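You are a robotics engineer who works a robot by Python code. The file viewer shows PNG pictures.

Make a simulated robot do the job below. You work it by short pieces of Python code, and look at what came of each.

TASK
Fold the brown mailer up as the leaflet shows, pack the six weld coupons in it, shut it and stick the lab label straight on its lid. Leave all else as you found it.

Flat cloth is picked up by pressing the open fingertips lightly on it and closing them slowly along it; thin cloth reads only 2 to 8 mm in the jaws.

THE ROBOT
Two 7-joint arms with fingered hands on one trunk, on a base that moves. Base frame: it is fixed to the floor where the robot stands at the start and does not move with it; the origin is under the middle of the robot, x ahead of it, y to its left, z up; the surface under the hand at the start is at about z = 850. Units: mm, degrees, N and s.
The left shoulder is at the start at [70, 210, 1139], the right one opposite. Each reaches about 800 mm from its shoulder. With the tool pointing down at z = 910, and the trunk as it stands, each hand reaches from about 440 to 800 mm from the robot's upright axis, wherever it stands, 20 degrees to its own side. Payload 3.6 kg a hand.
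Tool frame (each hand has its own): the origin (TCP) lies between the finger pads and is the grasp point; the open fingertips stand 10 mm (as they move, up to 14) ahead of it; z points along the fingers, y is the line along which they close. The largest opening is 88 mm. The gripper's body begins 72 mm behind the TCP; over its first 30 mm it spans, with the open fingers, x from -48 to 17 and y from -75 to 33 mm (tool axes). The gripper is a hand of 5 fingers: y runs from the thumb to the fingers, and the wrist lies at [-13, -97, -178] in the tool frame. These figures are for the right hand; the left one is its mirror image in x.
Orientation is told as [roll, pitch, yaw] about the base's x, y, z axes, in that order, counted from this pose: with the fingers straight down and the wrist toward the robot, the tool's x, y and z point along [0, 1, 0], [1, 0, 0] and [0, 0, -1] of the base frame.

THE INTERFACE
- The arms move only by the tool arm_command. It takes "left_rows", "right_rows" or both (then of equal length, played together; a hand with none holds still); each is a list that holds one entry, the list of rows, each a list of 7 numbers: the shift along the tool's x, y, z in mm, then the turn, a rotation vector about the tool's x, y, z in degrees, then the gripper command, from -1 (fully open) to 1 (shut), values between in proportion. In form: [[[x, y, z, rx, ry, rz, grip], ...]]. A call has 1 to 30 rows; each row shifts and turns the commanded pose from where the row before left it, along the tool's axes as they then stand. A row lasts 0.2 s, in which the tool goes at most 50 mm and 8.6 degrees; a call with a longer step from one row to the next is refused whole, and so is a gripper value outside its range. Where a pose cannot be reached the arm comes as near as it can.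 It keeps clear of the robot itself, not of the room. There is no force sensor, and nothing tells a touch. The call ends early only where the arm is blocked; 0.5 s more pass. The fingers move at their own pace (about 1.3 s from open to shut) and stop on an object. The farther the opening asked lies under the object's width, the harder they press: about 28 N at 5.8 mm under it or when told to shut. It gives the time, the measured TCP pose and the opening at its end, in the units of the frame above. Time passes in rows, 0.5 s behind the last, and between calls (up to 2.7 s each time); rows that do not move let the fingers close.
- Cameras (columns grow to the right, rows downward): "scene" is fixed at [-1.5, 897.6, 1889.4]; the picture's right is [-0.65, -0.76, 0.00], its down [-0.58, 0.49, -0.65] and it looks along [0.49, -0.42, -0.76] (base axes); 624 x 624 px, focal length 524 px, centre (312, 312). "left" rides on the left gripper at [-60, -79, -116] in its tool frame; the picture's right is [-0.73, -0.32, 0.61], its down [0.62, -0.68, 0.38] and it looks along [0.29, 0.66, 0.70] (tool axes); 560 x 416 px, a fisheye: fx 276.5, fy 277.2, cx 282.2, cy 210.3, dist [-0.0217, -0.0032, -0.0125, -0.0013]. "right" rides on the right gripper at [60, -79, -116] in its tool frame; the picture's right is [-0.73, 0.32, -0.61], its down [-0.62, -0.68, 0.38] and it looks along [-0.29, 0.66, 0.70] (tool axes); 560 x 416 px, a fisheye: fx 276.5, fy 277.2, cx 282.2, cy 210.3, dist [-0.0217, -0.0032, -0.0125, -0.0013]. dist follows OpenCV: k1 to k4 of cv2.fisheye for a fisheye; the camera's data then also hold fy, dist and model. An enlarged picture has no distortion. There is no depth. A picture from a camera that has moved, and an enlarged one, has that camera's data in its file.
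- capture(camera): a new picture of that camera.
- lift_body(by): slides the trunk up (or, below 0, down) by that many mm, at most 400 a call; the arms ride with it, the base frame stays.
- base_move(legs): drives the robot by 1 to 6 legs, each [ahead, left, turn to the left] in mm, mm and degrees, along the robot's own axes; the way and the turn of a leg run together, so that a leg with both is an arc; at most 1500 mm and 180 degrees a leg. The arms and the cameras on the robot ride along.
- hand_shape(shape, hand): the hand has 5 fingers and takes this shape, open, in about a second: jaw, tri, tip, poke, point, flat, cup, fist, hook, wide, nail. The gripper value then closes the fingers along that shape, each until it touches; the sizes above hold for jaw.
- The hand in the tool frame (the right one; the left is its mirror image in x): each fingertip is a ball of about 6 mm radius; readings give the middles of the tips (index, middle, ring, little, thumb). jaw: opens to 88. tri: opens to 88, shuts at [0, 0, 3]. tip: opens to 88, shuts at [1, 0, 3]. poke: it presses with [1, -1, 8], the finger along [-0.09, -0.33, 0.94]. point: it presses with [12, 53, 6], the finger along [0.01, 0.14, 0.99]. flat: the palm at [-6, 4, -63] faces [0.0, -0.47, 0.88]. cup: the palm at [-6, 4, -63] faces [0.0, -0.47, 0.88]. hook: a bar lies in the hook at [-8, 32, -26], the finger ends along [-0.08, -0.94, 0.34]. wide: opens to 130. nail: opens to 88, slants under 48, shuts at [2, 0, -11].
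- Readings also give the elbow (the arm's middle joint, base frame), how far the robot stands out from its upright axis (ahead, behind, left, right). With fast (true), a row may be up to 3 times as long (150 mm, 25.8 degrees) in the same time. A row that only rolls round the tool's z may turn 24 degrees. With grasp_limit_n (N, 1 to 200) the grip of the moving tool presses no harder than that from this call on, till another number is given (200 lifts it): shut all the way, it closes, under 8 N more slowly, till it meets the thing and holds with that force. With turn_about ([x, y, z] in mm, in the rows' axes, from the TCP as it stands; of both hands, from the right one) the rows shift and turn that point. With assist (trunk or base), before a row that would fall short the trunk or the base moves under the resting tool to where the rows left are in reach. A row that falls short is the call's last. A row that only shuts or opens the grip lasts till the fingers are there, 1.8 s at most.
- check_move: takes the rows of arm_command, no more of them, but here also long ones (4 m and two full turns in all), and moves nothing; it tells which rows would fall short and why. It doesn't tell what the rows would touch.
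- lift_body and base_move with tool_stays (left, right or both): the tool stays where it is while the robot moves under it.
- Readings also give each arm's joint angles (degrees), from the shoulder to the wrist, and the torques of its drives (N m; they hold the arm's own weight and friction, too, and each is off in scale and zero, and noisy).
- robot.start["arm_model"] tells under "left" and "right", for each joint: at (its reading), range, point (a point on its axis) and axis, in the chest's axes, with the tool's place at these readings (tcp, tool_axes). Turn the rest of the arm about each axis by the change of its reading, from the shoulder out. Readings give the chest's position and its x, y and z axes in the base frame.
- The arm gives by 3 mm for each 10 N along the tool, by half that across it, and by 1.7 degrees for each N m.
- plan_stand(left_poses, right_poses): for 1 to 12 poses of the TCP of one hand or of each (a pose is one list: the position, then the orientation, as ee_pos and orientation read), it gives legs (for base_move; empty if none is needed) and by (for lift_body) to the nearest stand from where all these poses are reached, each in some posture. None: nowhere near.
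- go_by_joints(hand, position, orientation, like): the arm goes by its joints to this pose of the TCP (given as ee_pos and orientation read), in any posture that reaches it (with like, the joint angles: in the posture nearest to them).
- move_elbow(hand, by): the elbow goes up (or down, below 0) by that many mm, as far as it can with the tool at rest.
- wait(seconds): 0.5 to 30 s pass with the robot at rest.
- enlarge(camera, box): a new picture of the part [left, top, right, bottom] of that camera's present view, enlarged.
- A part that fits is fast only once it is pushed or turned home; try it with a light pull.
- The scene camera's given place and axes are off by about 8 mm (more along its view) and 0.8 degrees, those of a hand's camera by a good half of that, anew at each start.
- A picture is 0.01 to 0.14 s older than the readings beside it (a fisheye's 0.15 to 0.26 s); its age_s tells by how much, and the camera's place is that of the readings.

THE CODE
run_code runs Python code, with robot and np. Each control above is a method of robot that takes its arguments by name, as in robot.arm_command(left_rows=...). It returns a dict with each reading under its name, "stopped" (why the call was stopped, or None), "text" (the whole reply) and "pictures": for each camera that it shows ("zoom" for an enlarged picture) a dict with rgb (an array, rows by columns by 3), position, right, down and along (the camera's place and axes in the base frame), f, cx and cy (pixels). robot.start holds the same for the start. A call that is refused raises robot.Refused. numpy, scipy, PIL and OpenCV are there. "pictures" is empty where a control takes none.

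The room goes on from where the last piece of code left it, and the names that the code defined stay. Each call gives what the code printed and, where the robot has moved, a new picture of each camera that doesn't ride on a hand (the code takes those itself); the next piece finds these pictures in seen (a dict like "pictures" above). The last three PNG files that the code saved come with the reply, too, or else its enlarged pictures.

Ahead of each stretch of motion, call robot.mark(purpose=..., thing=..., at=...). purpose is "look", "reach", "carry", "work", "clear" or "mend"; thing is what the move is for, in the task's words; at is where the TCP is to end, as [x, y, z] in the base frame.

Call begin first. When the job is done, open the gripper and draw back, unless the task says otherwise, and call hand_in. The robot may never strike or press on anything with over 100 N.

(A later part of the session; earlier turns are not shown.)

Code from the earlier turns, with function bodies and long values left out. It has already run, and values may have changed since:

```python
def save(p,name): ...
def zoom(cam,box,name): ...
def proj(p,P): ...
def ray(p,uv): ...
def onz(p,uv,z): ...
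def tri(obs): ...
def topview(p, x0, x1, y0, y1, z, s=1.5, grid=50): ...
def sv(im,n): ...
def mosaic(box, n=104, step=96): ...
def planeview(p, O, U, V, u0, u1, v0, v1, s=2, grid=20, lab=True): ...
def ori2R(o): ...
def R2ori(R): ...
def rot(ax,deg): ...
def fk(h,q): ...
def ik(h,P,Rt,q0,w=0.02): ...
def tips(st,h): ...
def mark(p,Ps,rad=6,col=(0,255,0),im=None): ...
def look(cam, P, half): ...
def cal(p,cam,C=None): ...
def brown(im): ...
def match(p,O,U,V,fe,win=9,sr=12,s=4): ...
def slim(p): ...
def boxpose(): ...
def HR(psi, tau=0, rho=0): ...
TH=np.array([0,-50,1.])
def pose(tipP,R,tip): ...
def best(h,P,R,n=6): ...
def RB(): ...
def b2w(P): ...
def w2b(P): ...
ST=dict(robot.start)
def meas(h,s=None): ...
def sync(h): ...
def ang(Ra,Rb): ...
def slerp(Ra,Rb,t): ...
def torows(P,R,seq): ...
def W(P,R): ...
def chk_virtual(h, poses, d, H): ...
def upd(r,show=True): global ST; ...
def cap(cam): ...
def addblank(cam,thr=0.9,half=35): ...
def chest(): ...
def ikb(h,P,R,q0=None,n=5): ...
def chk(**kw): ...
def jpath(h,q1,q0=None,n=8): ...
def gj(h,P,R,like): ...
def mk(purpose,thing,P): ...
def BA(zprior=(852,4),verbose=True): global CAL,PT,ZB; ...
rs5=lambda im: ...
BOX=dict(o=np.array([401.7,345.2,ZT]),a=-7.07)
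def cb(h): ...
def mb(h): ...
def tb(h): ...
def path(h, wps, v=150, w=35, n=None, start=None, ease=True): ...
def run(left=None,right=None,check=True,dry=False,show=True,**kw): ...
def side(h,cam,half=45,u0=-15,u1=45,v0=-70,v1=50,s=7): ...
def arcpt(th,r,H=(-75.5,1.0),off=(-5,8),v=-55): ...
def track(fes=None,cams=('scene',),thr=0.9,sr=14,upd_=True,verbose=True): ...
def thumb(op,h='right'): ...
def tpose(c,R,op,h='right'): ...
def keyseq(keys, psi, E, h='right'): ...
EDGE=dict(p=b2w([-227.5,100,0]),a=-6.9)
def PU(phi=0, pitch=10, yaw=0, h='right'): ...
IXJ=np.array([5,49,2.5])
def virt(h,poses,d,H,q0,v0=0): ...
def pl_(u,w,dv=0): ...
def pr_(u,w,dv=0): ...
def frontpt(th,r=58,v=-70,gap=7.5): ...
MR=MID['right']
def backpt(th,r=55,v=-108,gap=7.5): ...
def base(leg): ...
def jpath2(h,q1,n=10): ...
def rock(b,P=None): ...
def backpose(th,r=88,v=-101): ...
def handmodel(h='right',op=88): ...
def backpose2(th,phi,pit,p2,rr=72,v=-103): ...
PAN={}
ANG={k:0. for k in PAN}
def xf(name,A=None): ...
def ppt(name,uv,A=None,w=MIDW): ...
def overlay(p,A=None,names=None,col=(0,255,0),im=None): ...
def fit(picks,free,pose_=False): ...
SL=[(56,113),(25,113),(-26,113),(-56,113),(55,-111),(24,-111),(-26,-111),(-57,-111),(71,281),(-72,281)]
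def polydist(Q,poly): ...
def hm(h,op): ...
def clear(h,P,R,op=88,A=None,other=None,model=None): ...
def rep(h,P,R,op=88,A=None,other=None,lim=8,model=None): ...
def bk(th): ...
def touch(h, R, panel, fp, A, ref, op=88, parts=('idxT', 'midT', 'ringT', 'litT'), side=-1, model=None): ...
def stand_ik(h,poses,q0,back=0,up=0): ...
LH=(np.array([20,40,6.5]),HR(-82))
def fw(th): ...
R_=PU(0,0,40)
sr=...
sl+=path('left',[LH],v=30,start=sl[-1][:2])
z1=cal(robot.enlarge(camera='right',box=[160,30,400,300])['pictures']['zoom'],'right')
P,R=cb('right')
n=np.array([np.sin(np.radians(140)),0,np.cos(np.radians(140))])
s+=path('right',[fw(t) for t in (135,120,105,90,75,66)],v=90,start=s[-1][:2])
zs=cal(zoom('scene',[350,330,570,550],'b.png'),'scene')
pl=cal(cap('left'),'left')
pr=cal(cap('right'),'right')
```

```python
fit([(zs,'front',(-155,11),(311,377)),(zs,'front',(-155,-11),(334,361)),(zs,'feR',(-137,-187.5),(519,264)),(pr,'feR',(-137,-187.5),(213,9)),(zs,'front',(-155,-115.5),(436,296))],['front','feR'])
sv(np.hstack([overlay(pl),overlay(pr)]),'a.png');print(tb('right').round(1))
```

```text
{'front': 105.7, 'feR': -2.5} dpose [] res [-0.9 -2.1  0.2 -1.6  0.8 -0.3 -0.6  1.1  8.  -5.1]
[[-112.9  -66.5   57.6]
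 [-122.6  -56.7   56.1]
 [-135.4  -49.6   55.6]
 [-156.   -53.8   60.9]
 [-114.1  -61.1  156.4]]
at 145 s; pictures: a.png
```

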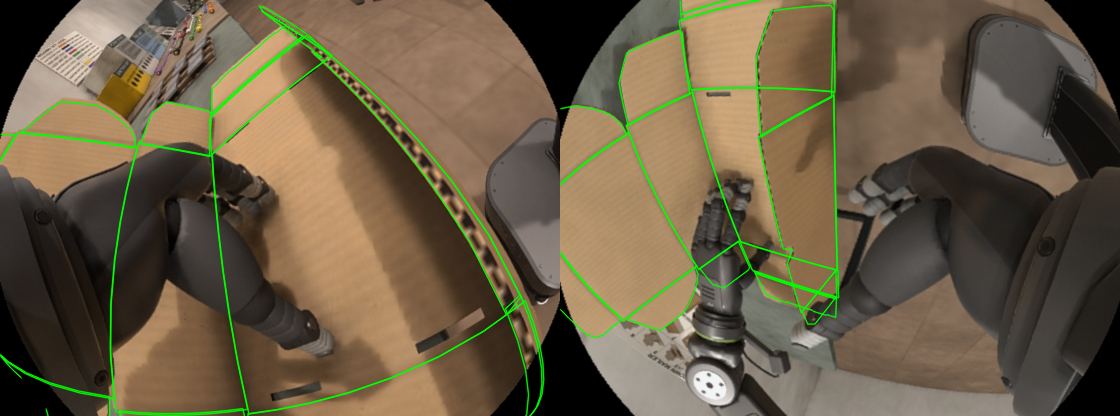

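```python
ANG.update(front=105.7,feR=0)
LHc=('left',*mb('left'),88)
FT=('idxT','midT','ringT','litT')
def show(h,items,q,other=None,lim=4):
    for tag,A,(P,R) in items:
        r=ikb(h,P,R,q);q=r[0];print(tag,P.round(),q.round(),r[1:3],rep(h,P,R,A=A,other=other,lim=lim))
    return q
def sg(h): return 1 if h=='right' else -1
def IXh(h): return np.array([5*sg(h),49,2.5])
def frontear(h,al,A0=None):
    S='R' if h=='right' else 'L';s=sg(h);A=dict(A0 or ANG);A['fe'+S]=al
    psi=np.interp(al,[0,60,125],[22,40,55]);e=np.interp(al,[0,60,125],[52,55,58])
    return A,touch(h,HR(s*psi,12),'fe'+S,(-77-50,-s*(114.5+e)),A,IXh(h))
def backear(h,al,A0=None):
    S='R' if h=='right' else 'L';s=sg(h);A=dict(A0 or ANG);A['be'+S]=al
    psi=np.interp(al,[0,60,125],[5,20,50]);e=np.interp(al,[0,60,125],[54,57,58]);r_=np.interp(al,[0,60,125],[45,42,40])
    return A,touch(h,HR(s*psi,0),'be'+S,(77+r_,-s*(114.5+e)),A,IXh(h))
A1=dict(ANG,front=88)
it=[('above',ANG,pose([-35,-85,105],HR(15,0),MR)),('in',ANG,pose([-38,-85,60],HR(15,0),MR)),('pull',A1,touch('right',HR(15,0),'front',(-77-60,-80),A1,MR,side=1))]
it+=[(f'fe{a}',*frontear('right',a,A1)) for a in (0,30,60,90,110,127)]
A2=dict(A1,feR=88)
it+=[(f'be{a}',*backear('right',a,A2)) for a in (11,30,60,90,110,127)]
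show('right',it,[10,35,-50,120,0,-60,40],LHc)
PF=pose([-60,-150,135],HR(15,5),MR);qf=ikb('right',*PF,[10,35,-50,120,0,-60,40]);print(qf);jpath2('right',qf[0])
```

```text
above [-86. -89. 108.] [  73.   42. -113.  127.   19.  -70.   94.] (np.float64(0.0), 11) 
in [-89. -89.  63.] [  56.   42. -101.  121.   11.  -69.   86.] (np.float64(0.0), 12) front:idxT+0
pull [-114.  -84.   65.] [  55.   42. -104.  125.    9.  -73.   89.] (np.float64(0.1), 8) front:idxT-2
fe0 [-136. -189.   43.] [  8.  64. -64. 127. -18. -44.  76.] (np.float64(0.0), 17) feR:ringT-2,midT+0
fe30 [ -99. -195.   44.] [  7.  63. -54. 120.   0. -31.  54.] (np.float64(0.0), 24) feR:midT+0,idxT+1,ringT+4
fe60 [ -69. -184.   45.] [ 11.  59. -52. 113.  26. -26.  24.] (np.float64(0.0), 31) feR:idxT+0,midT+4
fe90 [ -52. -161.   46.] [ 15.  54. -51. 109.  44. -27.   3.] (np.float64(0.0), 35) feR:idxT+0
fe110 [ -49. -143.   46.] [ 18.  52. -53. 107.  51. -29.  -6.] (np.float64(0.0), 37) feR:idxT+0
fe127 [ -52. -128.   45.] [ 20.  50. -54. 106.  54. -30. -11.] (np.float64(0.0), 38) feR:idxT+0
be11 [  67. -186.   35.] [ 45.  42. -73.  89.  26. -50.  57.] (np.float64(0.0), 31) beR:idxT+0,idxP+0
be30 [  41. -189.   47.] [ 47.  48. -78.  97.  27. -48.  57.] (np.float64(0.0), 33) beR:idxT-3,idxP-3
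be60 [  12. -177.   60.] [ 45.  51. -77. 104.  29. -48.  51.] (np.float64(0.0), 33) beR:idxT+0,idxP+2
be90 [   5. -154.   66.] [ 44.  50. -74. 104.  38. -44.  32.] (np.float64(0.0), 37) beR:idxT+0
be110 [  10. -139.   65.] [ 45.  48. -73. 100.  48. -42.  16.] (np.float64(0.0), 39) beR:idxT+0
be127 [  20. -126.   62.] [ 46.  44. -73.  95.  57. -41.   2.] (np.float64(0.0), 40) beR:idxT+0,midT+0,ringT+2
(array([ 37.67832366,  60.87999886, -77.19720123, 138.92897773,
         8.94058943, -70.34704721,  72.71401752]), np.float64(0.1), 5, array([-291., -476.,  340.]))
0.0 fing [-117.  -63.   58.] thumb [-116.  -62.  158.] cam [-148. -200.  202.] wrist [-240. -188.  212.]
0.1 fing [-121.   -2.  121.] thumb [-110.  -39.  213.] cam [-141. -185.  204.] wrist [-232. -179.  226.]
0.2 fing [-127.   33.  186.] thumb [-103.  -34.  256.] cam [-141. -167.  200.] wrist [-226. -172.  238.]
0.3 fing [-128.   46.  243.] thumb [-92. -39. 281.] cam [-148. -149.  197.] wrist [-222. -167.  249.]
0.4 fing [-118.   43.  285.] thumb [-78. -49. 286.] cam [-162. -131.  195.] wrist [-219. -165.  259.]
0.5 fing [-97.  30. 306.] thumb [-66. -59. 274.] cam [-180. -117.  198.] wrist [-218. -165.  268.]
0.6 fing [-70.  11. 304.] thumb [-61. -71. 248.] cam [-199. -108.  207.] wrist [-217. -168.  276.]
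0.7 fing [-45. -14. 278.] thumb [-67. -87. 214.] cam [-215. -104.  219.] wrist [-216. -172.  283.]
0.8 fing [-31. -46. 235.] thumb [ -86. -108.  178.] cam [-224. -105.  234.] wrist [-216. -178.  290.]
0.9 fing [-36. -89. 184.] thumb [-117. -135.  148.] cam [-226. -109.  245.] wrist [-216. -186.  296.]
1.0 fing [ -62. -141.  135.] thumb [-159. -167.  128.] cam [-224. -117.  252.] wrist [-216. -195.  302.]
at 145 s; pictures: none, as the robot has not moved
```

```python
PF=pose([-45,-130,125],HR(15,8),MR);qf=ikb('right',*PF,[30,55,-70,130,5,-65,65]);print(qf)
mk('reach','front wall of the brown mailer',PF[0]);gj('right',*PF,qf[0])
Rh=HR(12,8)
pin=pose([-34,-92,63],Rh,MR);pull=touch('right',Rh,'front',(-77-62,-92),dict(ANG,front=87),MR,side=1)
for a in (pin,pull): print(rep('right',*a,other=LHc,lim=6))
s=path('right',[pose([-34,-95,95],Rh,MR),pin],v=110);s+=path('right',[pull],v=45,start=s[-1][:2])
s+=path('right',[(pull[0]+[8,-3,6],Rh),pose([-58,-110,98],Rh,MR)],v=80,start=s[-1][:2])
mk('work','front wall of the brown mailer',pull[0])
run(right=s);ANG['front']=88
zs=cal(zoom('scene',[350,330,570,550],'b.png'),'scene');pl=cal(cap('left'),'left');pr=cal(cap('right'),'right')
sv(np.hstack([overlay(pl),overlay(pr)]),'a.png');sv(overlay(zs),'c.png')
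```

```text
(array([ 41.54921221,  56.25650217, -83.4242263 , 134.65000388,
         3.50007518, -69.86284452,  76.88069913]), np.float64(0.1), 9, array([-272., -460.,  330.]))
left box [19.  41.5 11.2] ori [  0.5  -0.9 -93. ] open 83.3 q [ 58.  24. -91.  65. 105. -41. -63.] dev [0.9 0.4 4.7] 1.0
right box [ -95.6 -134.   120.8] ori [ 0.1 -8.2  5.3] open 85.7 q [ 39.  56. -81. 135.   3. -70.  76.] dev [ 0.   0.2 -0.2] 0.2
front:idxT+2
front:ringT-5,midT-4,idxT+0,litT+2 | feR:ringT+1,litT+3
left box [18.7 41.6 10.9] ori [  0.3  -0.9 -93. ] open 83.1 q [ 58.  24. -91.  65. 105. -41. -63.] dev [0.6 0.4 4.4] 1.0
right box [-109.5 -111.4   93.6] ori [ 0.2 -8.   2.4] open 85.7 q [ 34.  50. -82. 132.  -4. -75.  79.] dev [-0.8  0.2 -0.4] 0.2
at 151 s; pictures: scene, b.png, a.png, c.png
```

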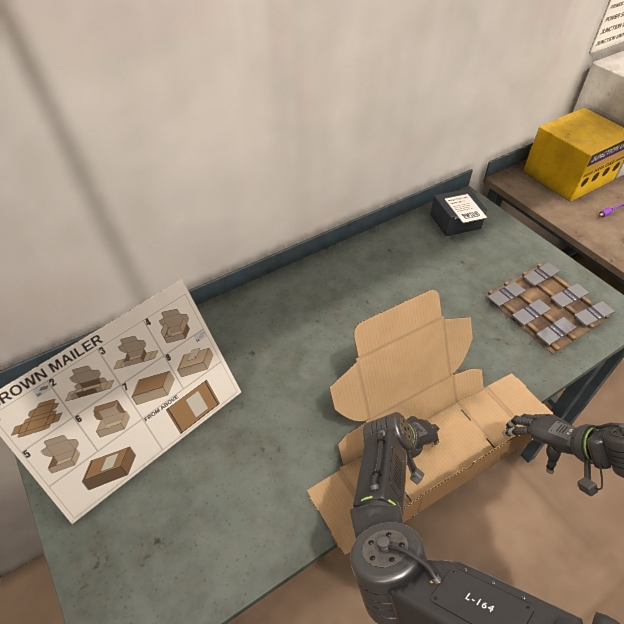

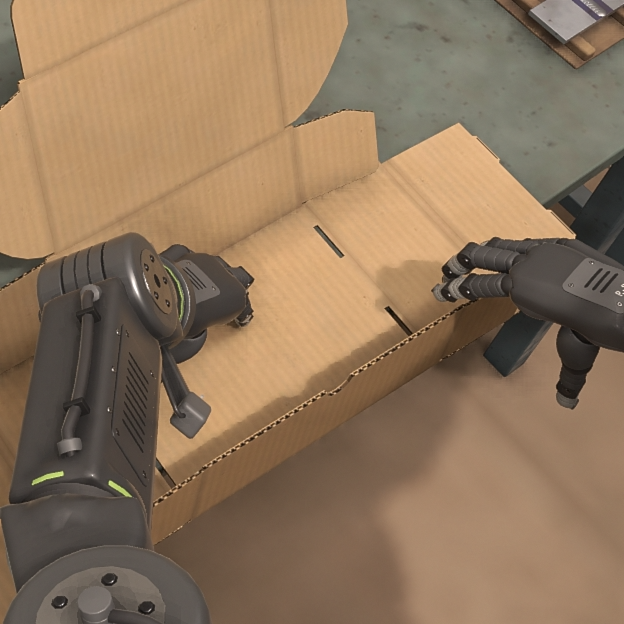

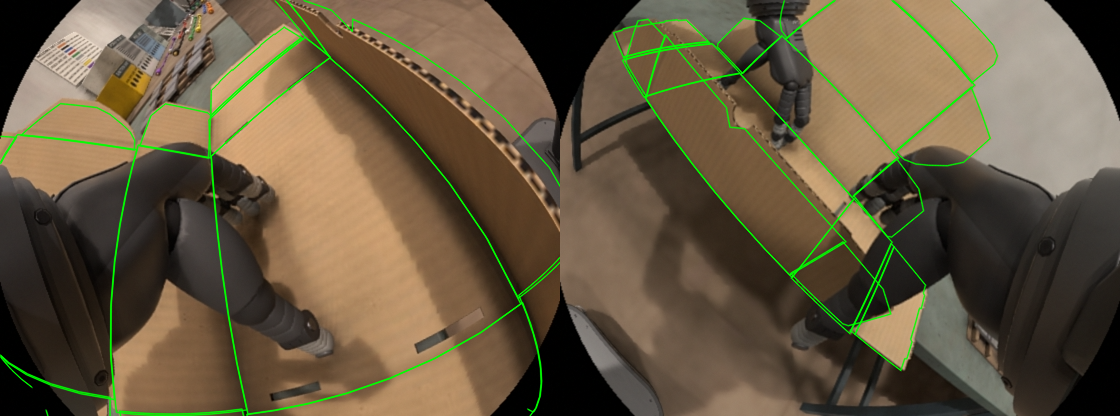

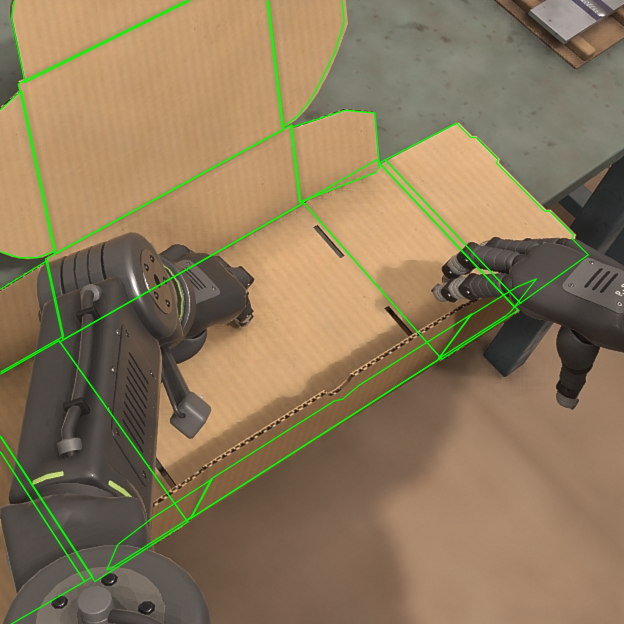

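```python
fit([(zs,'front',(-155,11),(322,392)),(zs,'front',(-155,-11),(347,381)),(pr,'front',(-155,11),(174,104)),(pr,'front',(-155,-11),(192,127))],['front'])
print(tb('right').round(1))
```

```text
{'front': 94.1} dpose [] res [ 2.9 -0.7  2.7 -4.   0.1  1.   0.1 -1. ]
[[ -62.9  -96.5   98.3]
 [ -58.5 -109.6   97.2]
 [ -55.3 -123.6  100. ]
 [ -59.2 -137.8  116. ]
 [-157.9 -121.4   85.7]]
at 151 s; pictures: none, as the robot has not moved
```

```python
def fpull(th):
    R=HR(8,np.interp(th,[50,95],[22,12]));t=np.radians(th)
    c=np.array([-77-60*np.cos(t)+8*np.sin(t),-68,1.4+60*np.sin(t)+8*np.cos(t)]);return pose(c,R,np.array([-2,49.5,2.8]))
for th in (95,80,65,50): print(th,rep('right',*fpull(th),A=dict(ANG,front=th),other=LHc,lim=5),ikb('right',*fpull(th),ST['right_joint angles']))
s=path('right',[(fpull(101)[0]+[3,0,28],fpull(101)[1]),fpull(101)],v=110)
s+=path('right',[fpull(t) for t in (85,70,58,49)],v=60,start=s[-1][:2])
s+=path('right',[fpull(t) for t in (65,80,96)]+[(fpull(96)[0]+[0,-15,36],fpull(96)[1])],v=100,start=s[-1][:2])
mk('work','front wall of the brown mailer',fpull(49)[0])
run(right=s);ANG['front']=86
track(fes=SL+[(75,-196)],verbose=False)
zs=cal(zoom('scene',[350,330,570,550],'b.png'),'scene');pl=cal(cap('left'),'left');pr=cal(cap('right'),'right')
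sv(np.hstack([overlay(pl),overlay(pr)]),'a.png');sv(overlay(zs),'c.png')
```

```text
95 front:idxT-8,midT-3,ringT-2,litT-2 (array([ -6.52357284,  24.11010626, -44.5881644 , 122.03317327,
       -23.71383583, -65.77555347,  50.11708988]), np.float64(0.0), 15, array([-421., -334.,  185.]))
80 front:idxT-6,midT+1,ringT+1,litT+2 (array([-12.53392725,  23.08939464, -43.20591719, 123.01283995,
       -30.8064501 , -60.90999602,  51.00421061]), np.float64(0.1), 20, array([-451., -331.,  186.]))
65 front:idxT-4,midT+2,ringT+4 (array([-15.06885072,  25.0514498 , -45.79323337, 122.56769588,
       -38.70484499, -57.77372097,  57.70610808]), np.float64(0.0), 21, array([-463., -340.,  191.]))
50 front:idxT-1,midT+1,ringT+4 (array([-17.34198866,  26.3640936 , -47.99416208, 120.58796344,
       -47.5769774 , -54.65946696,  65.34932572]), np.float64(0.0), 23, array([-474., -347.,  196.]))
left box [18.8 41.6 10.9] ori [  0.3  -1.1 -92.9] open 83.0 q [ 58.  24. -91.  65. 105. -41. -63.] dev [0.7 0.4 4.4] 1.2
right box [-111.1  -87.6   89. ] ori [ -0.1 -11.8  -1.8] open 87.6 q [ 14.  39. -65. 130. -16. -78.  69.] dev [0.5 0.2 0.3] 0.3
shift [0.  0.1] turn 0.0 n 3 4 res [11.9  0.3  0.3  0.2]
{'o': array([212.62097041, 370.81766588, 850.        ]), 'a': np.float64(-9.66698561008943)}
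at 155 s; pictures: scene, b.png, a.png, c.png
```

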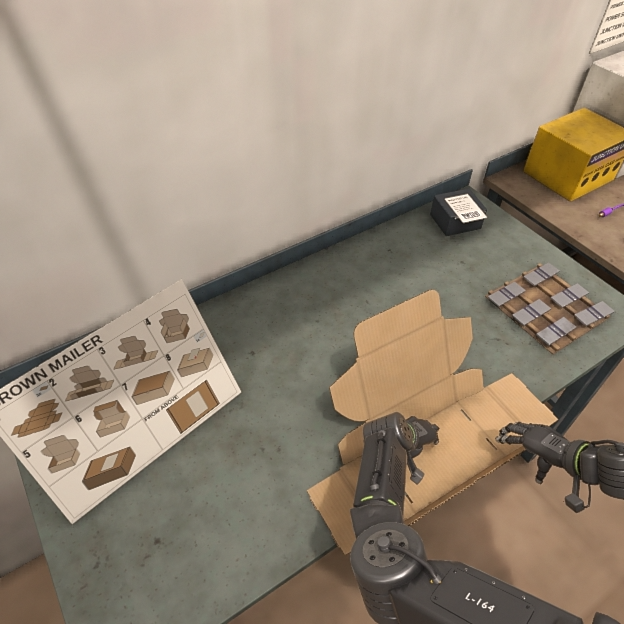

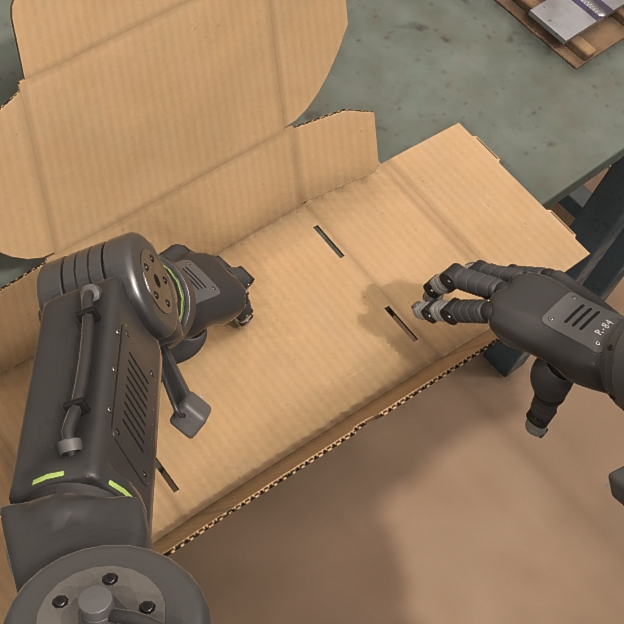

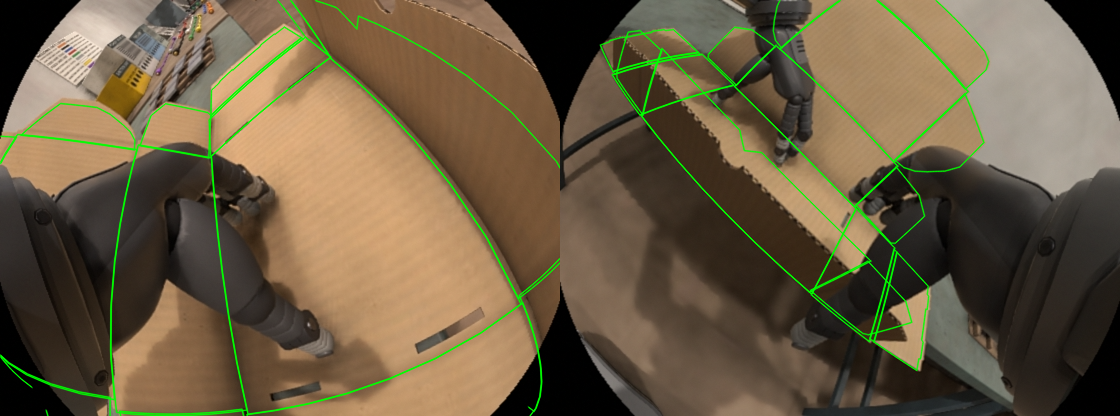

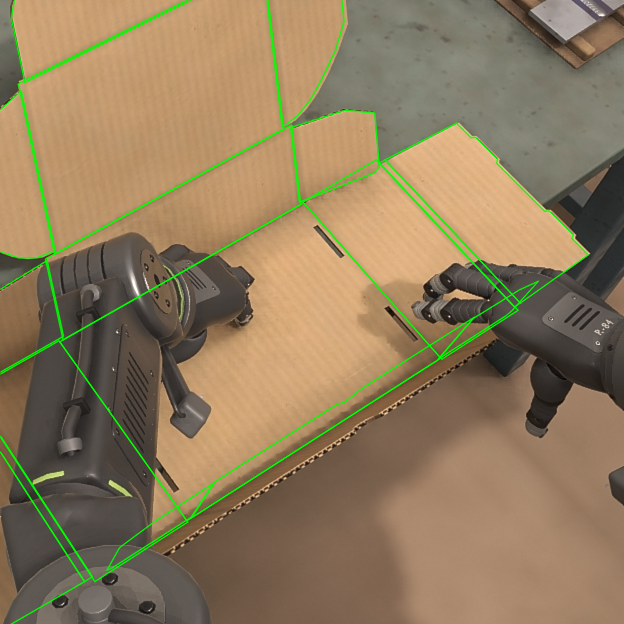

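```python
fit([(zs,'front',(-155,11),(354,432)),(zs,'front',(-155,-11),(384,415)),(pr,'front',(-155,11),(158,142)),(pr,'front',(-155,-11),(181,168))],['front'])
a0=ANG['front'];tgt=a0+(88.5-a0)/0.57;print(tgt)
def contact(h,P,R,panel,A,dirn,parts=None,op=88,model=None):
    # slide the hand along dirn until it just touches the panel
    nm,C,r=model or hm(h,op);m=np.array([parts is None or k in parts for k in nm]);Rp,t=xf(panel,A);dirn=np.array(dirn,float);dirn/=np.linalg.norm(dirn)
    f=lambda s:(polydist((P+s*dirn+C[m]@R.T-t)@Rp,PAN[panel][3])-r[m]).min()
    s=-40.
    for i in range(60):
        d=f(s)
        if d<0.05: break
        s+=d
    return P+s*dirn,R
def fpush(th):
    R=HR(5,30);t=np.radians(th);A=dict(ANG,front=th)
    P=pose([-77-60*np.cos(t),-95,1.4+60*np.sin(t)],R,TH)[0]
    return contact('right',P,R,'front',A,[np.sin(t),0,np.cos(t)],('thT','thM'))
for th in (a0,85,tgt): print(th,rep('right',*fpush(th),A=dict(ANG,front=th),other=LHc,lim=5),ikb('right',*fpush(th),ST['right_joint angles']),fpush(th)[0].round())
s=path('right',[fpush(a0-8)],v=110);s+=path('right',[fpush(t) for t in (80,92,tgt)],v=50,start=s[-1][:2])
s+=path('right',[fpush(85),fpush(72)],v=90,start=s[-1][:2])
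mk('work','front wall of the brown mailer',fpush(tgt)[0])
run(right=s);ANG['front']=88
zs=cal(zoom('scene',[350,330,570,550],'b.png'),'scene');pl=cal(cap('left'),'left');pr=cal(cap('right'),'right')
sv(np.hstack([overlay(pl),overlay(pr)]),'a.png');sv(overlay(zs),'c.png')
```

```text
{'front': 71.0} dpose [] res [ 1.2 -0.1 -2.6  0.6  0.1  1.2  0.2  0.1]
101.72020953549247
70.97553619713788 front:thT+0,thM+0 (array([ -8.74807348,  25.57779616, -42.57501617, 118.87052157,
       -44.04212616, -52.70485025,  64.29028179]), np.float64(0.0), 25, array([-430., -342.,  189.])) [-70. -91.  78.]
85 front:thT+0,thM+0 (array([ -6.25504274,  24.7146601 , -41.37350769, 118.17739822,
       -40.5163273 , -52.80269526,  61.50944025]), np.float64(0.0), 26, array([-418., -338.,  187.])) [-53. -91.  86.]
101.72020953549247 front:thT+0,thM+2 (array([ -2.11934807,  24.81628156, -41.81517603, 115.73072781,
       -37.50936881, -53.0407265 ,  61.29041289]), np.float64(0.0), 28, array([-397., -337.,  187.])) [-31. -91.  88.]
left box [18.6 41.4 10.9] ori [  0.3  -1.  -93. ] open 83.0 q [ 58.  24. -91.  65. 105. -41. -63.] dev [0.6 0.3 4.4] 1.0
right box [-68.2 -91.7  81.1] ori [ -0.1 -30.   -4.4] open 87.3 q [  8.  37. -63. 120. -42. -66.  80.] dev [ 0.9 -0.4  2. ] 0.2
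at 159 s; pictures: scene, b.png, a.png, c.png
```

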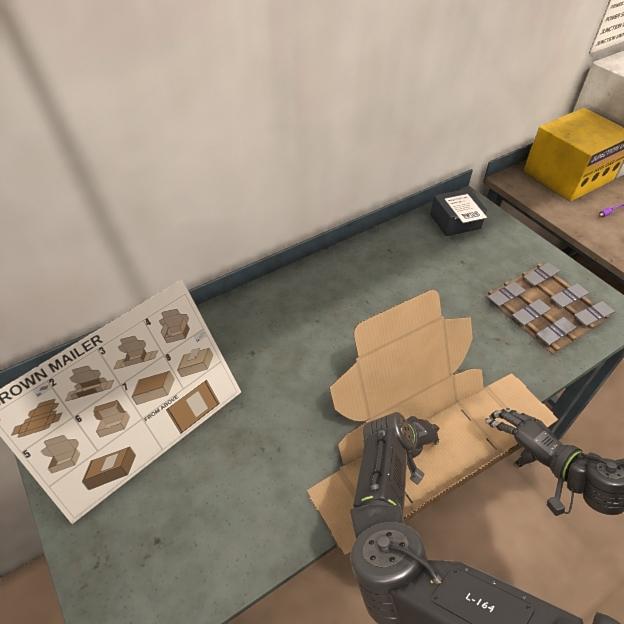

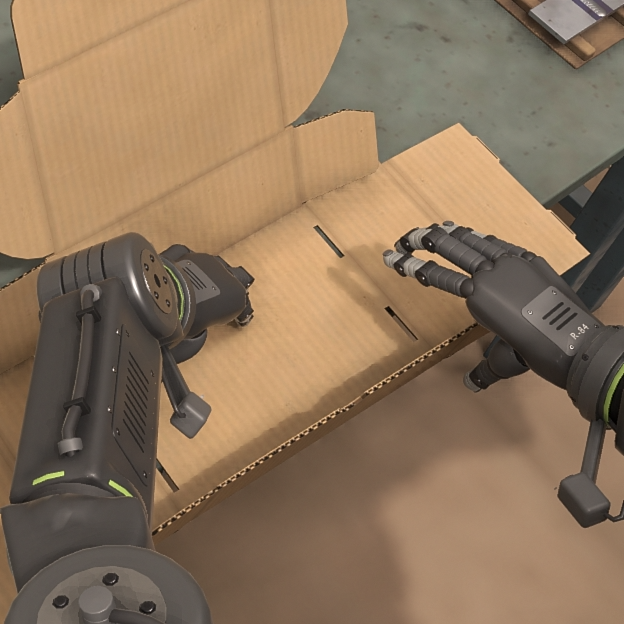

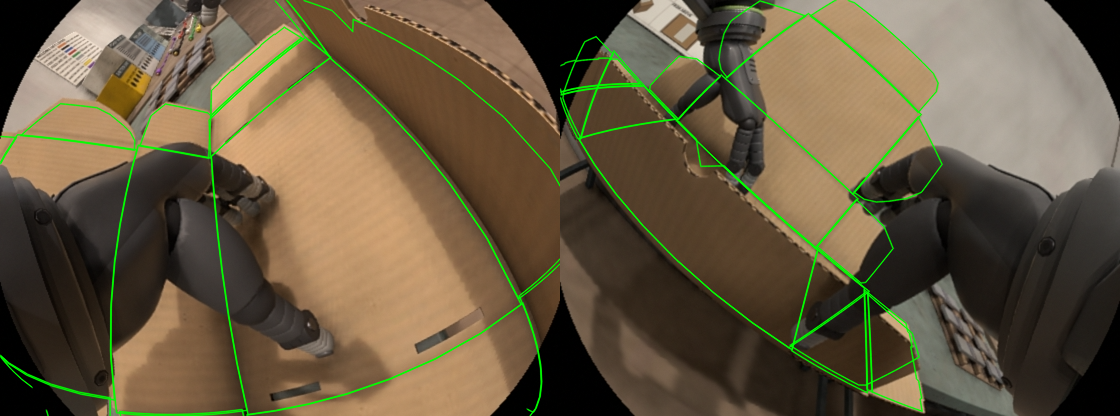

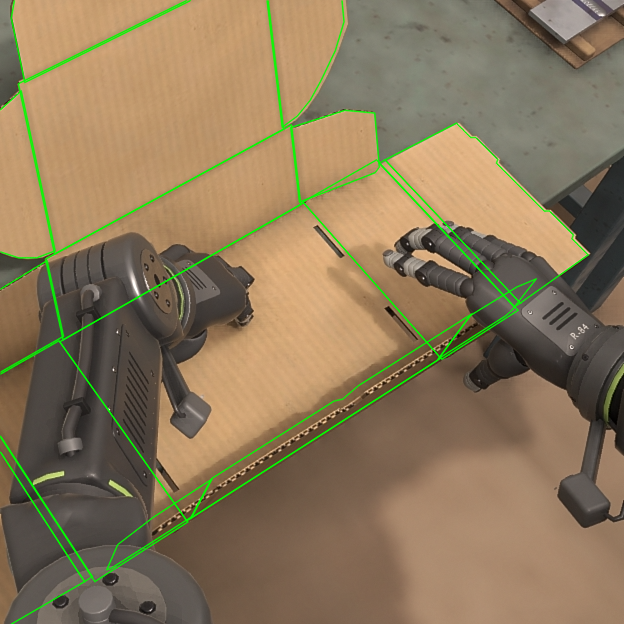

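```python
fit([(zs,'front',(-155,11),(337,414)),(zs,'front',(-155,-11),(364,397)),(pr,'front',(-155,11),(124,144)),(pr,'front',(-155,-11),(151,171))],['front'])
def frontear(h,al,A0=None,r_=40):
    S='R' if h=='right' else 'L';s=sg(h);A=dict(A0 or ANG);A['fe'+S]=al
    psi=np.interp(al,[0,60,125],[15,35,50]);e=np.interp(al,[0,60,125],[52,55,58])
    R=HR(s*psi,np.interp(al,[0,90],[25,20]));Rp,t=xf('fe'+S,A);P=ppt('fe'+S,(-77-r_,-s*(114.5+e)),A)[0]-R@IXh(h)
    return A,contact(h,P,R,'fe'+S,A,Rp[:,2],FT)
A1=dict(ANG,front=90)
it=[(f'fe{a}',*frontear('right',a,A1)) for a in (-12,0,30,60,90,110,124)]
show('right',it,ST['right_joint angles'],LHc)
s=path('right',[fpush(t) for t in (85,100,111)],v=60)
st0=it[0][2]
s+=path('right',[fpush(90),(fpush(70)[0]+[-30,-30,0],HR(8,27)),(st0[0]+[-3,5,55],st0[1]),st0],v=140,start=s[-1][:2])
print([rep('right',P,R,A=A1,lim=3) for P,R,g in s[7:]])
mk('work','front wall of the brown mailer',fpush(111)[0])
run(right=s);ANG['front']=89
zs=cal(zoom('scene',[350,330,570,550],'b.png'),'scene');pl=cal(cap('left'),'left');pr=cal(cap('right'),'right')
sv(np.hstack([overlay(pl),overlay(pr)]),'a.png');sv(overlay(zs),'c.png')
```

```text
{'front': 81.7} dpose [] res [ 4.  -1.4  2.4 -0.5  1.6 -0.8  2.5 -0.2]
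fe-12 [-149. -178.   23.] [-13.  53. -52. 120. -52. -44.  92.] (np.float64(0.0), 24) feR:ringT+0
fe0 [-132. -183.   23.] [-13.  53. -49. 119. -49. -41.  90.] (np.float64(0.0), 25) feR:midT+0,ringT+0
fe30 [ -96. -189.   24.] [ -5.  56. -48. 114. -37. -27.  82.] (np.float64(0.0), 30) feR:idxT+0,midT+0
fe60 [ -68. -179.   26.] [  4.  56. -51. 109. -14. -16.  60.] (np.float64(0.0), 35) feR:idxT+0
fe90 [ -52. -157.   27.] [ 10.  53. -52. 106.  20. -15.  24.] (np.float64(0.0), 38) feR:idxT+0 | outR:thT+2
fe110 [ -49. -140.   27.] [ 11.  50. -51. 104.  40. -16.   1.] (np.float64(0.0), 40) feR:idxT+0 | outR:thT-1
fe124 [ -51. -128.   27.] [ 12.  49. -51. 103.  48. -17.  -9.] (np.float64(0.0), 41) feR:idxT+0 | outR:thT-1
['', '', '', '', '', '', '', '']
left box [18.7 41.3 11. ] ori [  0.4  -0.9 -92.9] open 83.1 q [ 58.  24. -91.  65. 105. -41. -63.] dev [0.7 0.2 4.5] 1.0
right box [-147.9 -178.4   22.2] ori [  0.  -25.2   5.3] open 87.3 q [ -4.  57. -64. 120. -53. -49.  98.] dev [ 1.3 -0.4 -0.8] 0.2
at 162 s; pictures: scene, b.png, a.png, c.png
```

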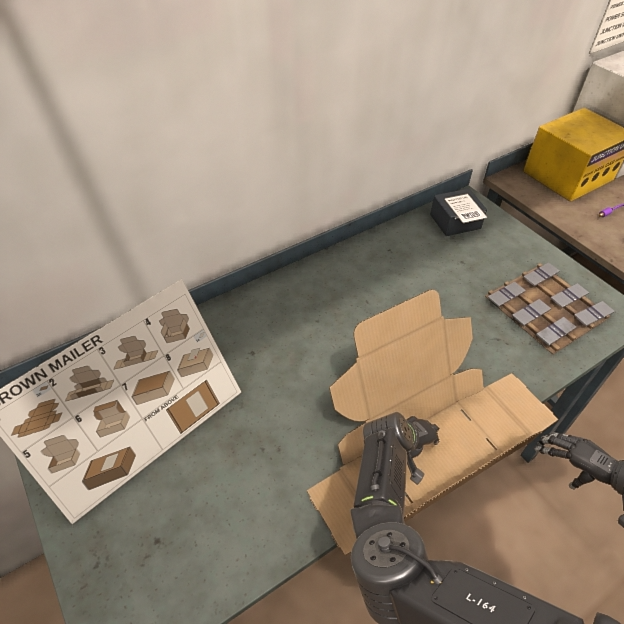

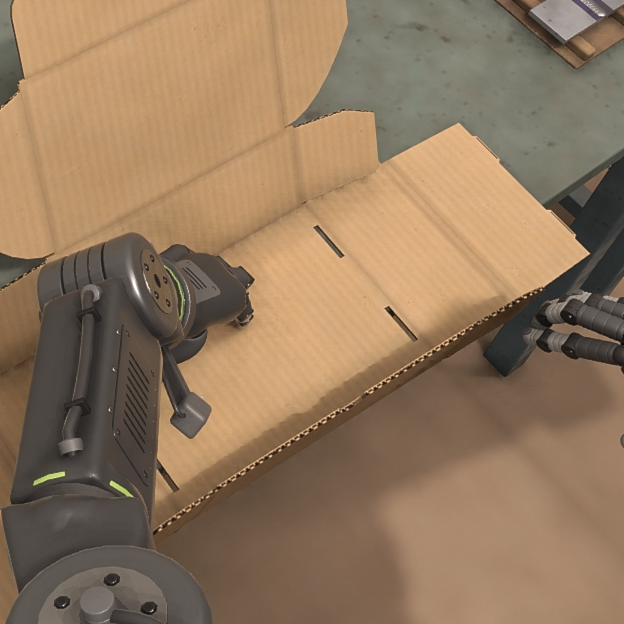

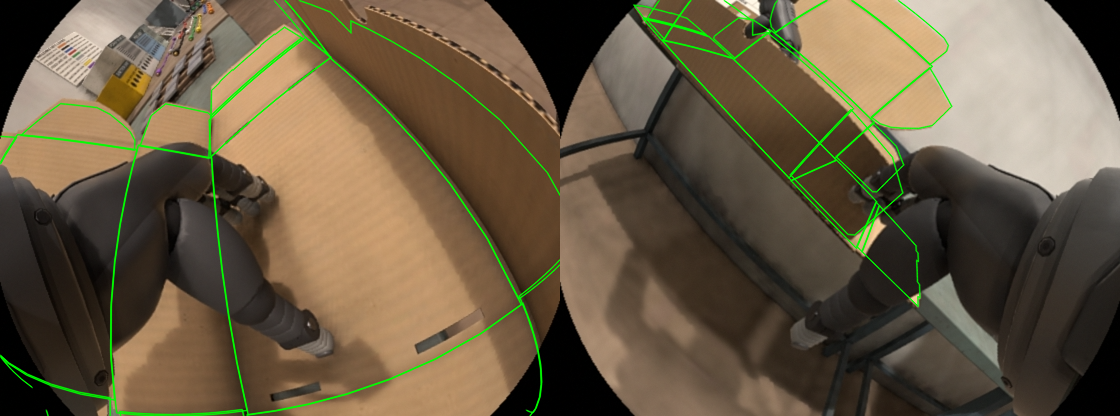

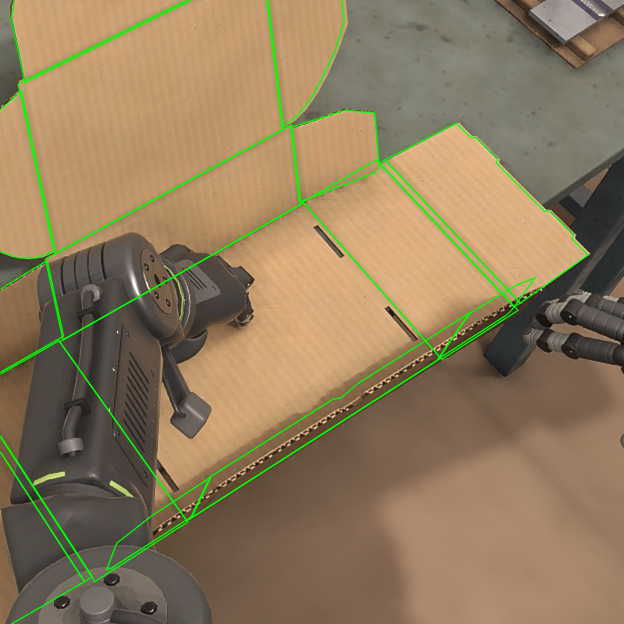

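```python
def fpush2(th):
    R=HR(5,25);t=np.radians(th);A=dict(ANG,front=th)
    P=pose([-77-60*np.cos(t),-78,1.4+60*np.sin(t)],R,MR)[0]
    return contact('right',P,R,'front',A,[np.sin(t),0,np.cos(t)],FT)
for th in (75,100,130): print(th,rep('right',*fpush2(th),A=dict(ANG,front=th),other=LHc,lim=5),ikb('right',*fpush2(th),ST['right_joint angles']),fpush2(th)[0].round())
s=path('right',[fpush2(72)],v=130);s+=path('right',[fpush2(t) for t in (85,100,115,131)],v=60,start=s[-1][:2])
mk('work','front wall of the brown mailer',fpush2(131)[0])
run(right=s);ANG['front']=130;print(tb('right').round(1),ST['right_fingertips'])
zs=cal(zoom('scene',[350,330,570,550],'b.png'),'scene');pl=cal(cap('left'),'left');pr=cal(cap('right'),'right')
sv(np.hstack([overlay(pl),overlay(pr)]),'a.png');sv(overlay(zs),'c.png')
```

```text
75 front:ringT+0,midT+1,idxT+3,litT+4 (array([-22.77667649,  19.38674848, -41.2711277 , 118.58118941,
       -53.872464  , -48.97505037,  63.88133021]), np.float64(0.0), 25, array([-504., -315.,  193.])) [-148.  -73.   39.]
100 front:midT+0,ringT+1,idxT+2 (array([-19.61882224,  17.59242732, -38.98793676, 117.45837734,
       -48.7902057 , -48.36783933,  59.27110216]), np.float64(0.0), 27, array([-489., -306.,  185.])) [-121.  -73.   43.]
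130 front:midT+0,ringT+2,idxT+2 (array([-14.66502102,  16.74863903, -38.17286262, 112.62823998,
       -45.47647457, -47.15771191,  58.86454086]), np.float64(0.0), 31, array([-464., -301.,  179.])) [-92. -73.  34.]
left box [18.5 43.1 11.7] ori [  0.4  -0.9 -92.8] open 83.2 q [ 58.  24. -91.  64. 105. -41. -63.] dev [0.5 2.  5.2] 1.0
right box [-93.1 -71.1  34.4] ori [ -0.1 -25.   -4.9] open 86.8 q [  4.  31. -62. 113. -43. -64.  79.] dev [-2.5  2.   1.1] 0.3
[[ -48.5  -62.5   53.2]
 [ -48.3  -76.6   49.9]
 [ -45.9  -90.5   55.7]
 [ -55.  -104.3   68.7]
 [-137.9  -74.4   12.4]] [[4.8, 48.9, 2.1], [-9.2, 46.6, 4.6], [-23.3, 50.2, 0.0], [-36.3, 46.4, -16.2], [0.4, -50.0, 1.0]]
at 165 s; pictures: scene, b.png, a.png, c.png
```

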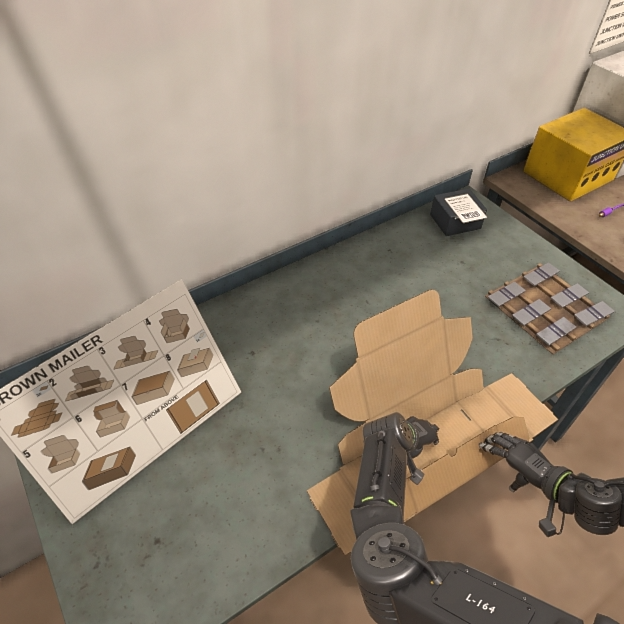

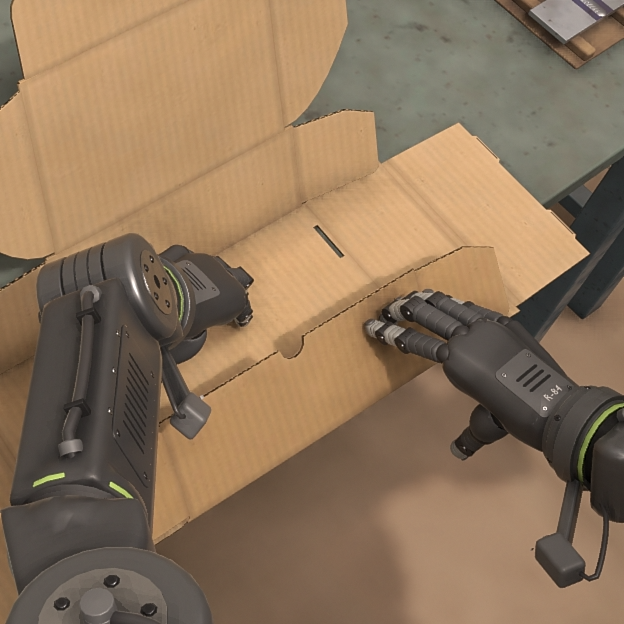

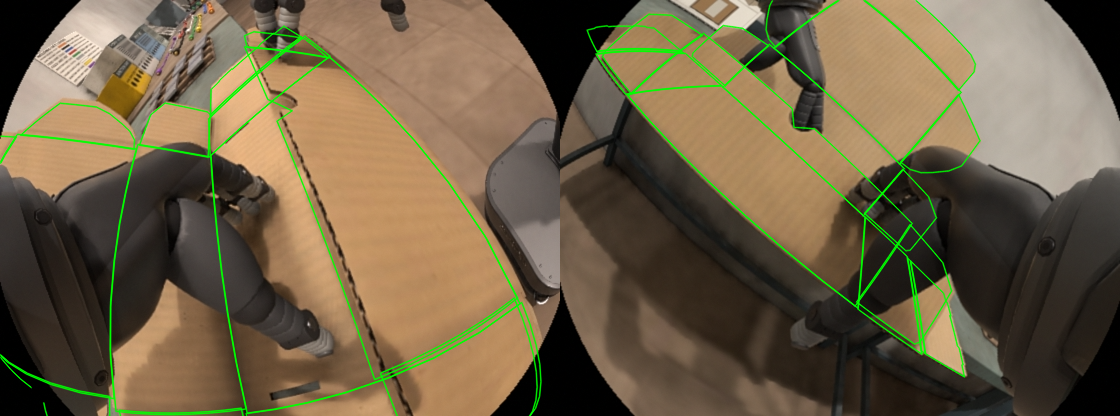

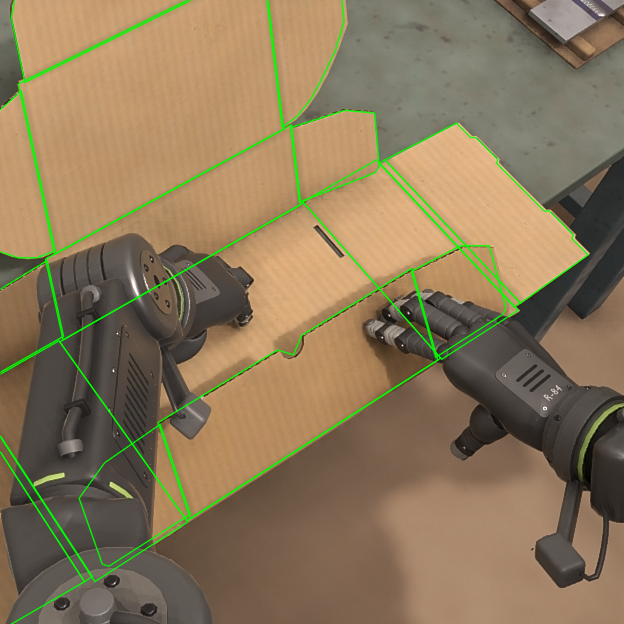

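```python
def frontear(h,al,A0=None,r_=41):
    S='R' if h=='right' else 'L';s=sg(h);A=dict(A0 or ANG);A['fe'+S]=al
    psi=np.interp(al,[0,60,125],[15,35,50]);e=np.interp(al,[0,60,125],[52,55,58])
    R=HR(s*psi,np.interp(al,[0,70],[22,12]));Rp,t=xf('fe'+S,A);P=ppt('fe'+S,(-77-r_,-s*(114.5+e)),A)[0]-R@IXh(h)
    return A,contact(h,P,R,'fe'+S,A,Rp[:,2],FT)
A1=dict(ANG,front=91)
s=path('right',[fpush2(t) for t in (115,100,82)]+[frontear('right',-10,A1)[1]],v=110)
s+=path('right',[frontear('right',a,A1)[1] for a in (5,20,40,60,80,100,112,123)],v=65,start=s[-1][:2])
s+=path('right',[frontear('right',a,A1)[1] for a in (105,85,68)],v=90,start=s[-1][:2])
mk('work','front right ear of the brown mailer',frontear('right',123,A1)[1][0])
run(right=s);ANG.update(front=88,feR=86)
zs=cal(zoom('scene',[350,330,570,550],'b.png'),'scene');pl=cal(cap('left'),'left');pr=cal(cap('right'),'right')
sv(np.hstack([overlay(pl),overlay(pr)]),'a.png');sv(overlay(zs),'c.png')
```

```text
left box [19.9 42.3 12.7] ori [  0.4  -1.  -92.6] open 88.1 q [ 58.  24. -91.  65. 105. -40. -63.] dev [1.8 1.2 6.2] 1.2
right box [ -61.7 -174.1   35.6] ori [ -0.1 -12.4  27. ] open 88.2 q [ 31.  61. -78. 112.   1. -26.  59.] dev [1.9 1.3 2. ] 0.3
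at 171 s; pictures: scene, b.png, a.png, c.png
```

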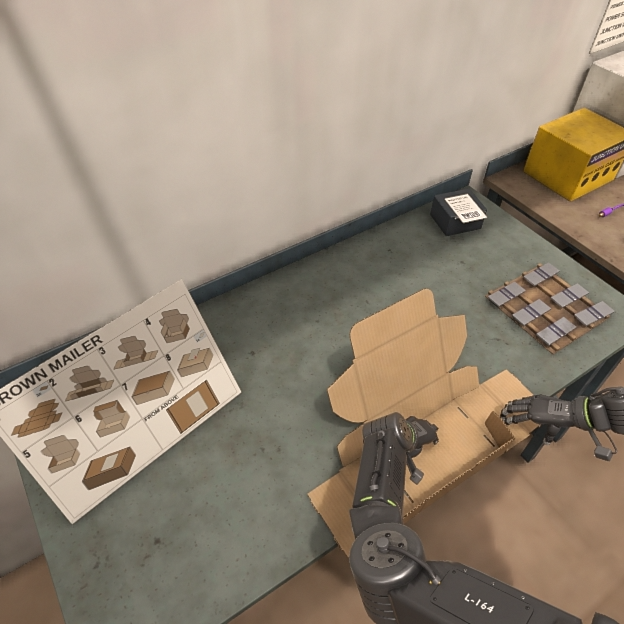

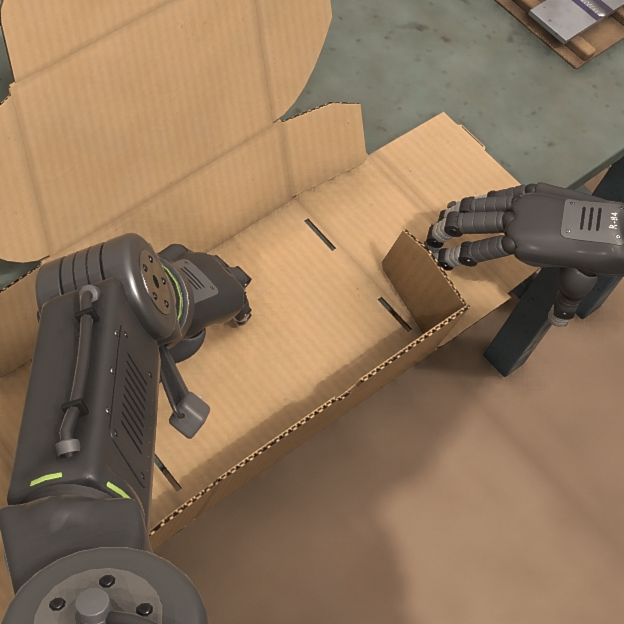

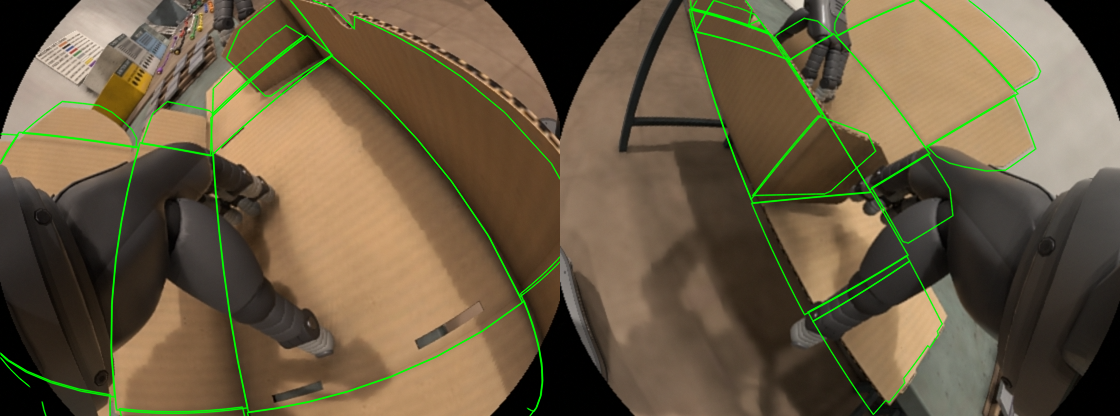

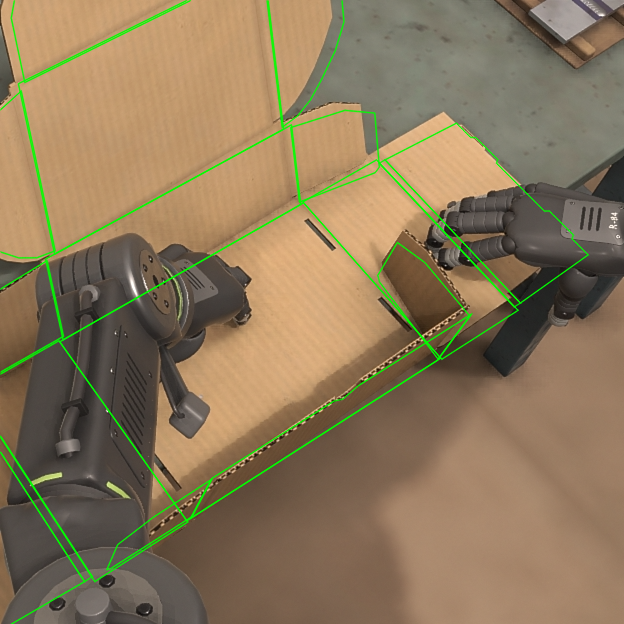

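```python
fit([(zs,'base',(56,-112),(307,220)),(zs,'base',(25,-112),(334,249)),(zs,'base',(-25,-112),(381,299)),(zs,'base',(-56,112),(180,488)),(zs,'inR',(71.5,-279.5),(444,112)),(zs,'front',(-155,-115.5),(467,307)),(zs,'front',(-155,115.5),(150,535)),(zs,'feR',(-137,-187.5),(405,231)),(zs,'feR',(-84,-187.5),(382,265)),(zs,'lid',(304.5,107.5),(-200,0))][:-1]+[(zs,'back',(155,-115.5),(283,121)),(zs,'beR',(137,-187.5),(361,104)),(pr,'feR',(-137,-187.5),(320,139)),(pr,'front',(-155,-115.5),(261,113))],['front','feR','back','beR'],pose_=True)
print(BOX,w2b(EDGE['p']));sv(overlay(zs),'c.png');sv(np.hstack([overlay(pl),overlay(pr)]),'a.png')
```

```text
{'front': 81.9, 'feR': 78.4, 'back': 67.2, 'beR': 5.5} dpose [7.73 6.22 0.25] res [ -4.6   3.3  -5.1   4.   -7.3   4.3 -13.4  -0.2  -0.9   7.5  -1.4  10.4
  38.5 -33.4  -1.4   5.3  -3.   -0.   -1.8   2.9  -2.6   3.5   2.4   6.2
  -4.2  -3.8]
{'o': array([220.35135376, 377.03564261, 850.        ]), 'a': np.float64(-9.418105268035267)} [-43.92125194  84.87257622   0.        ]
at 171 s; pictures: c.png, a.png
```

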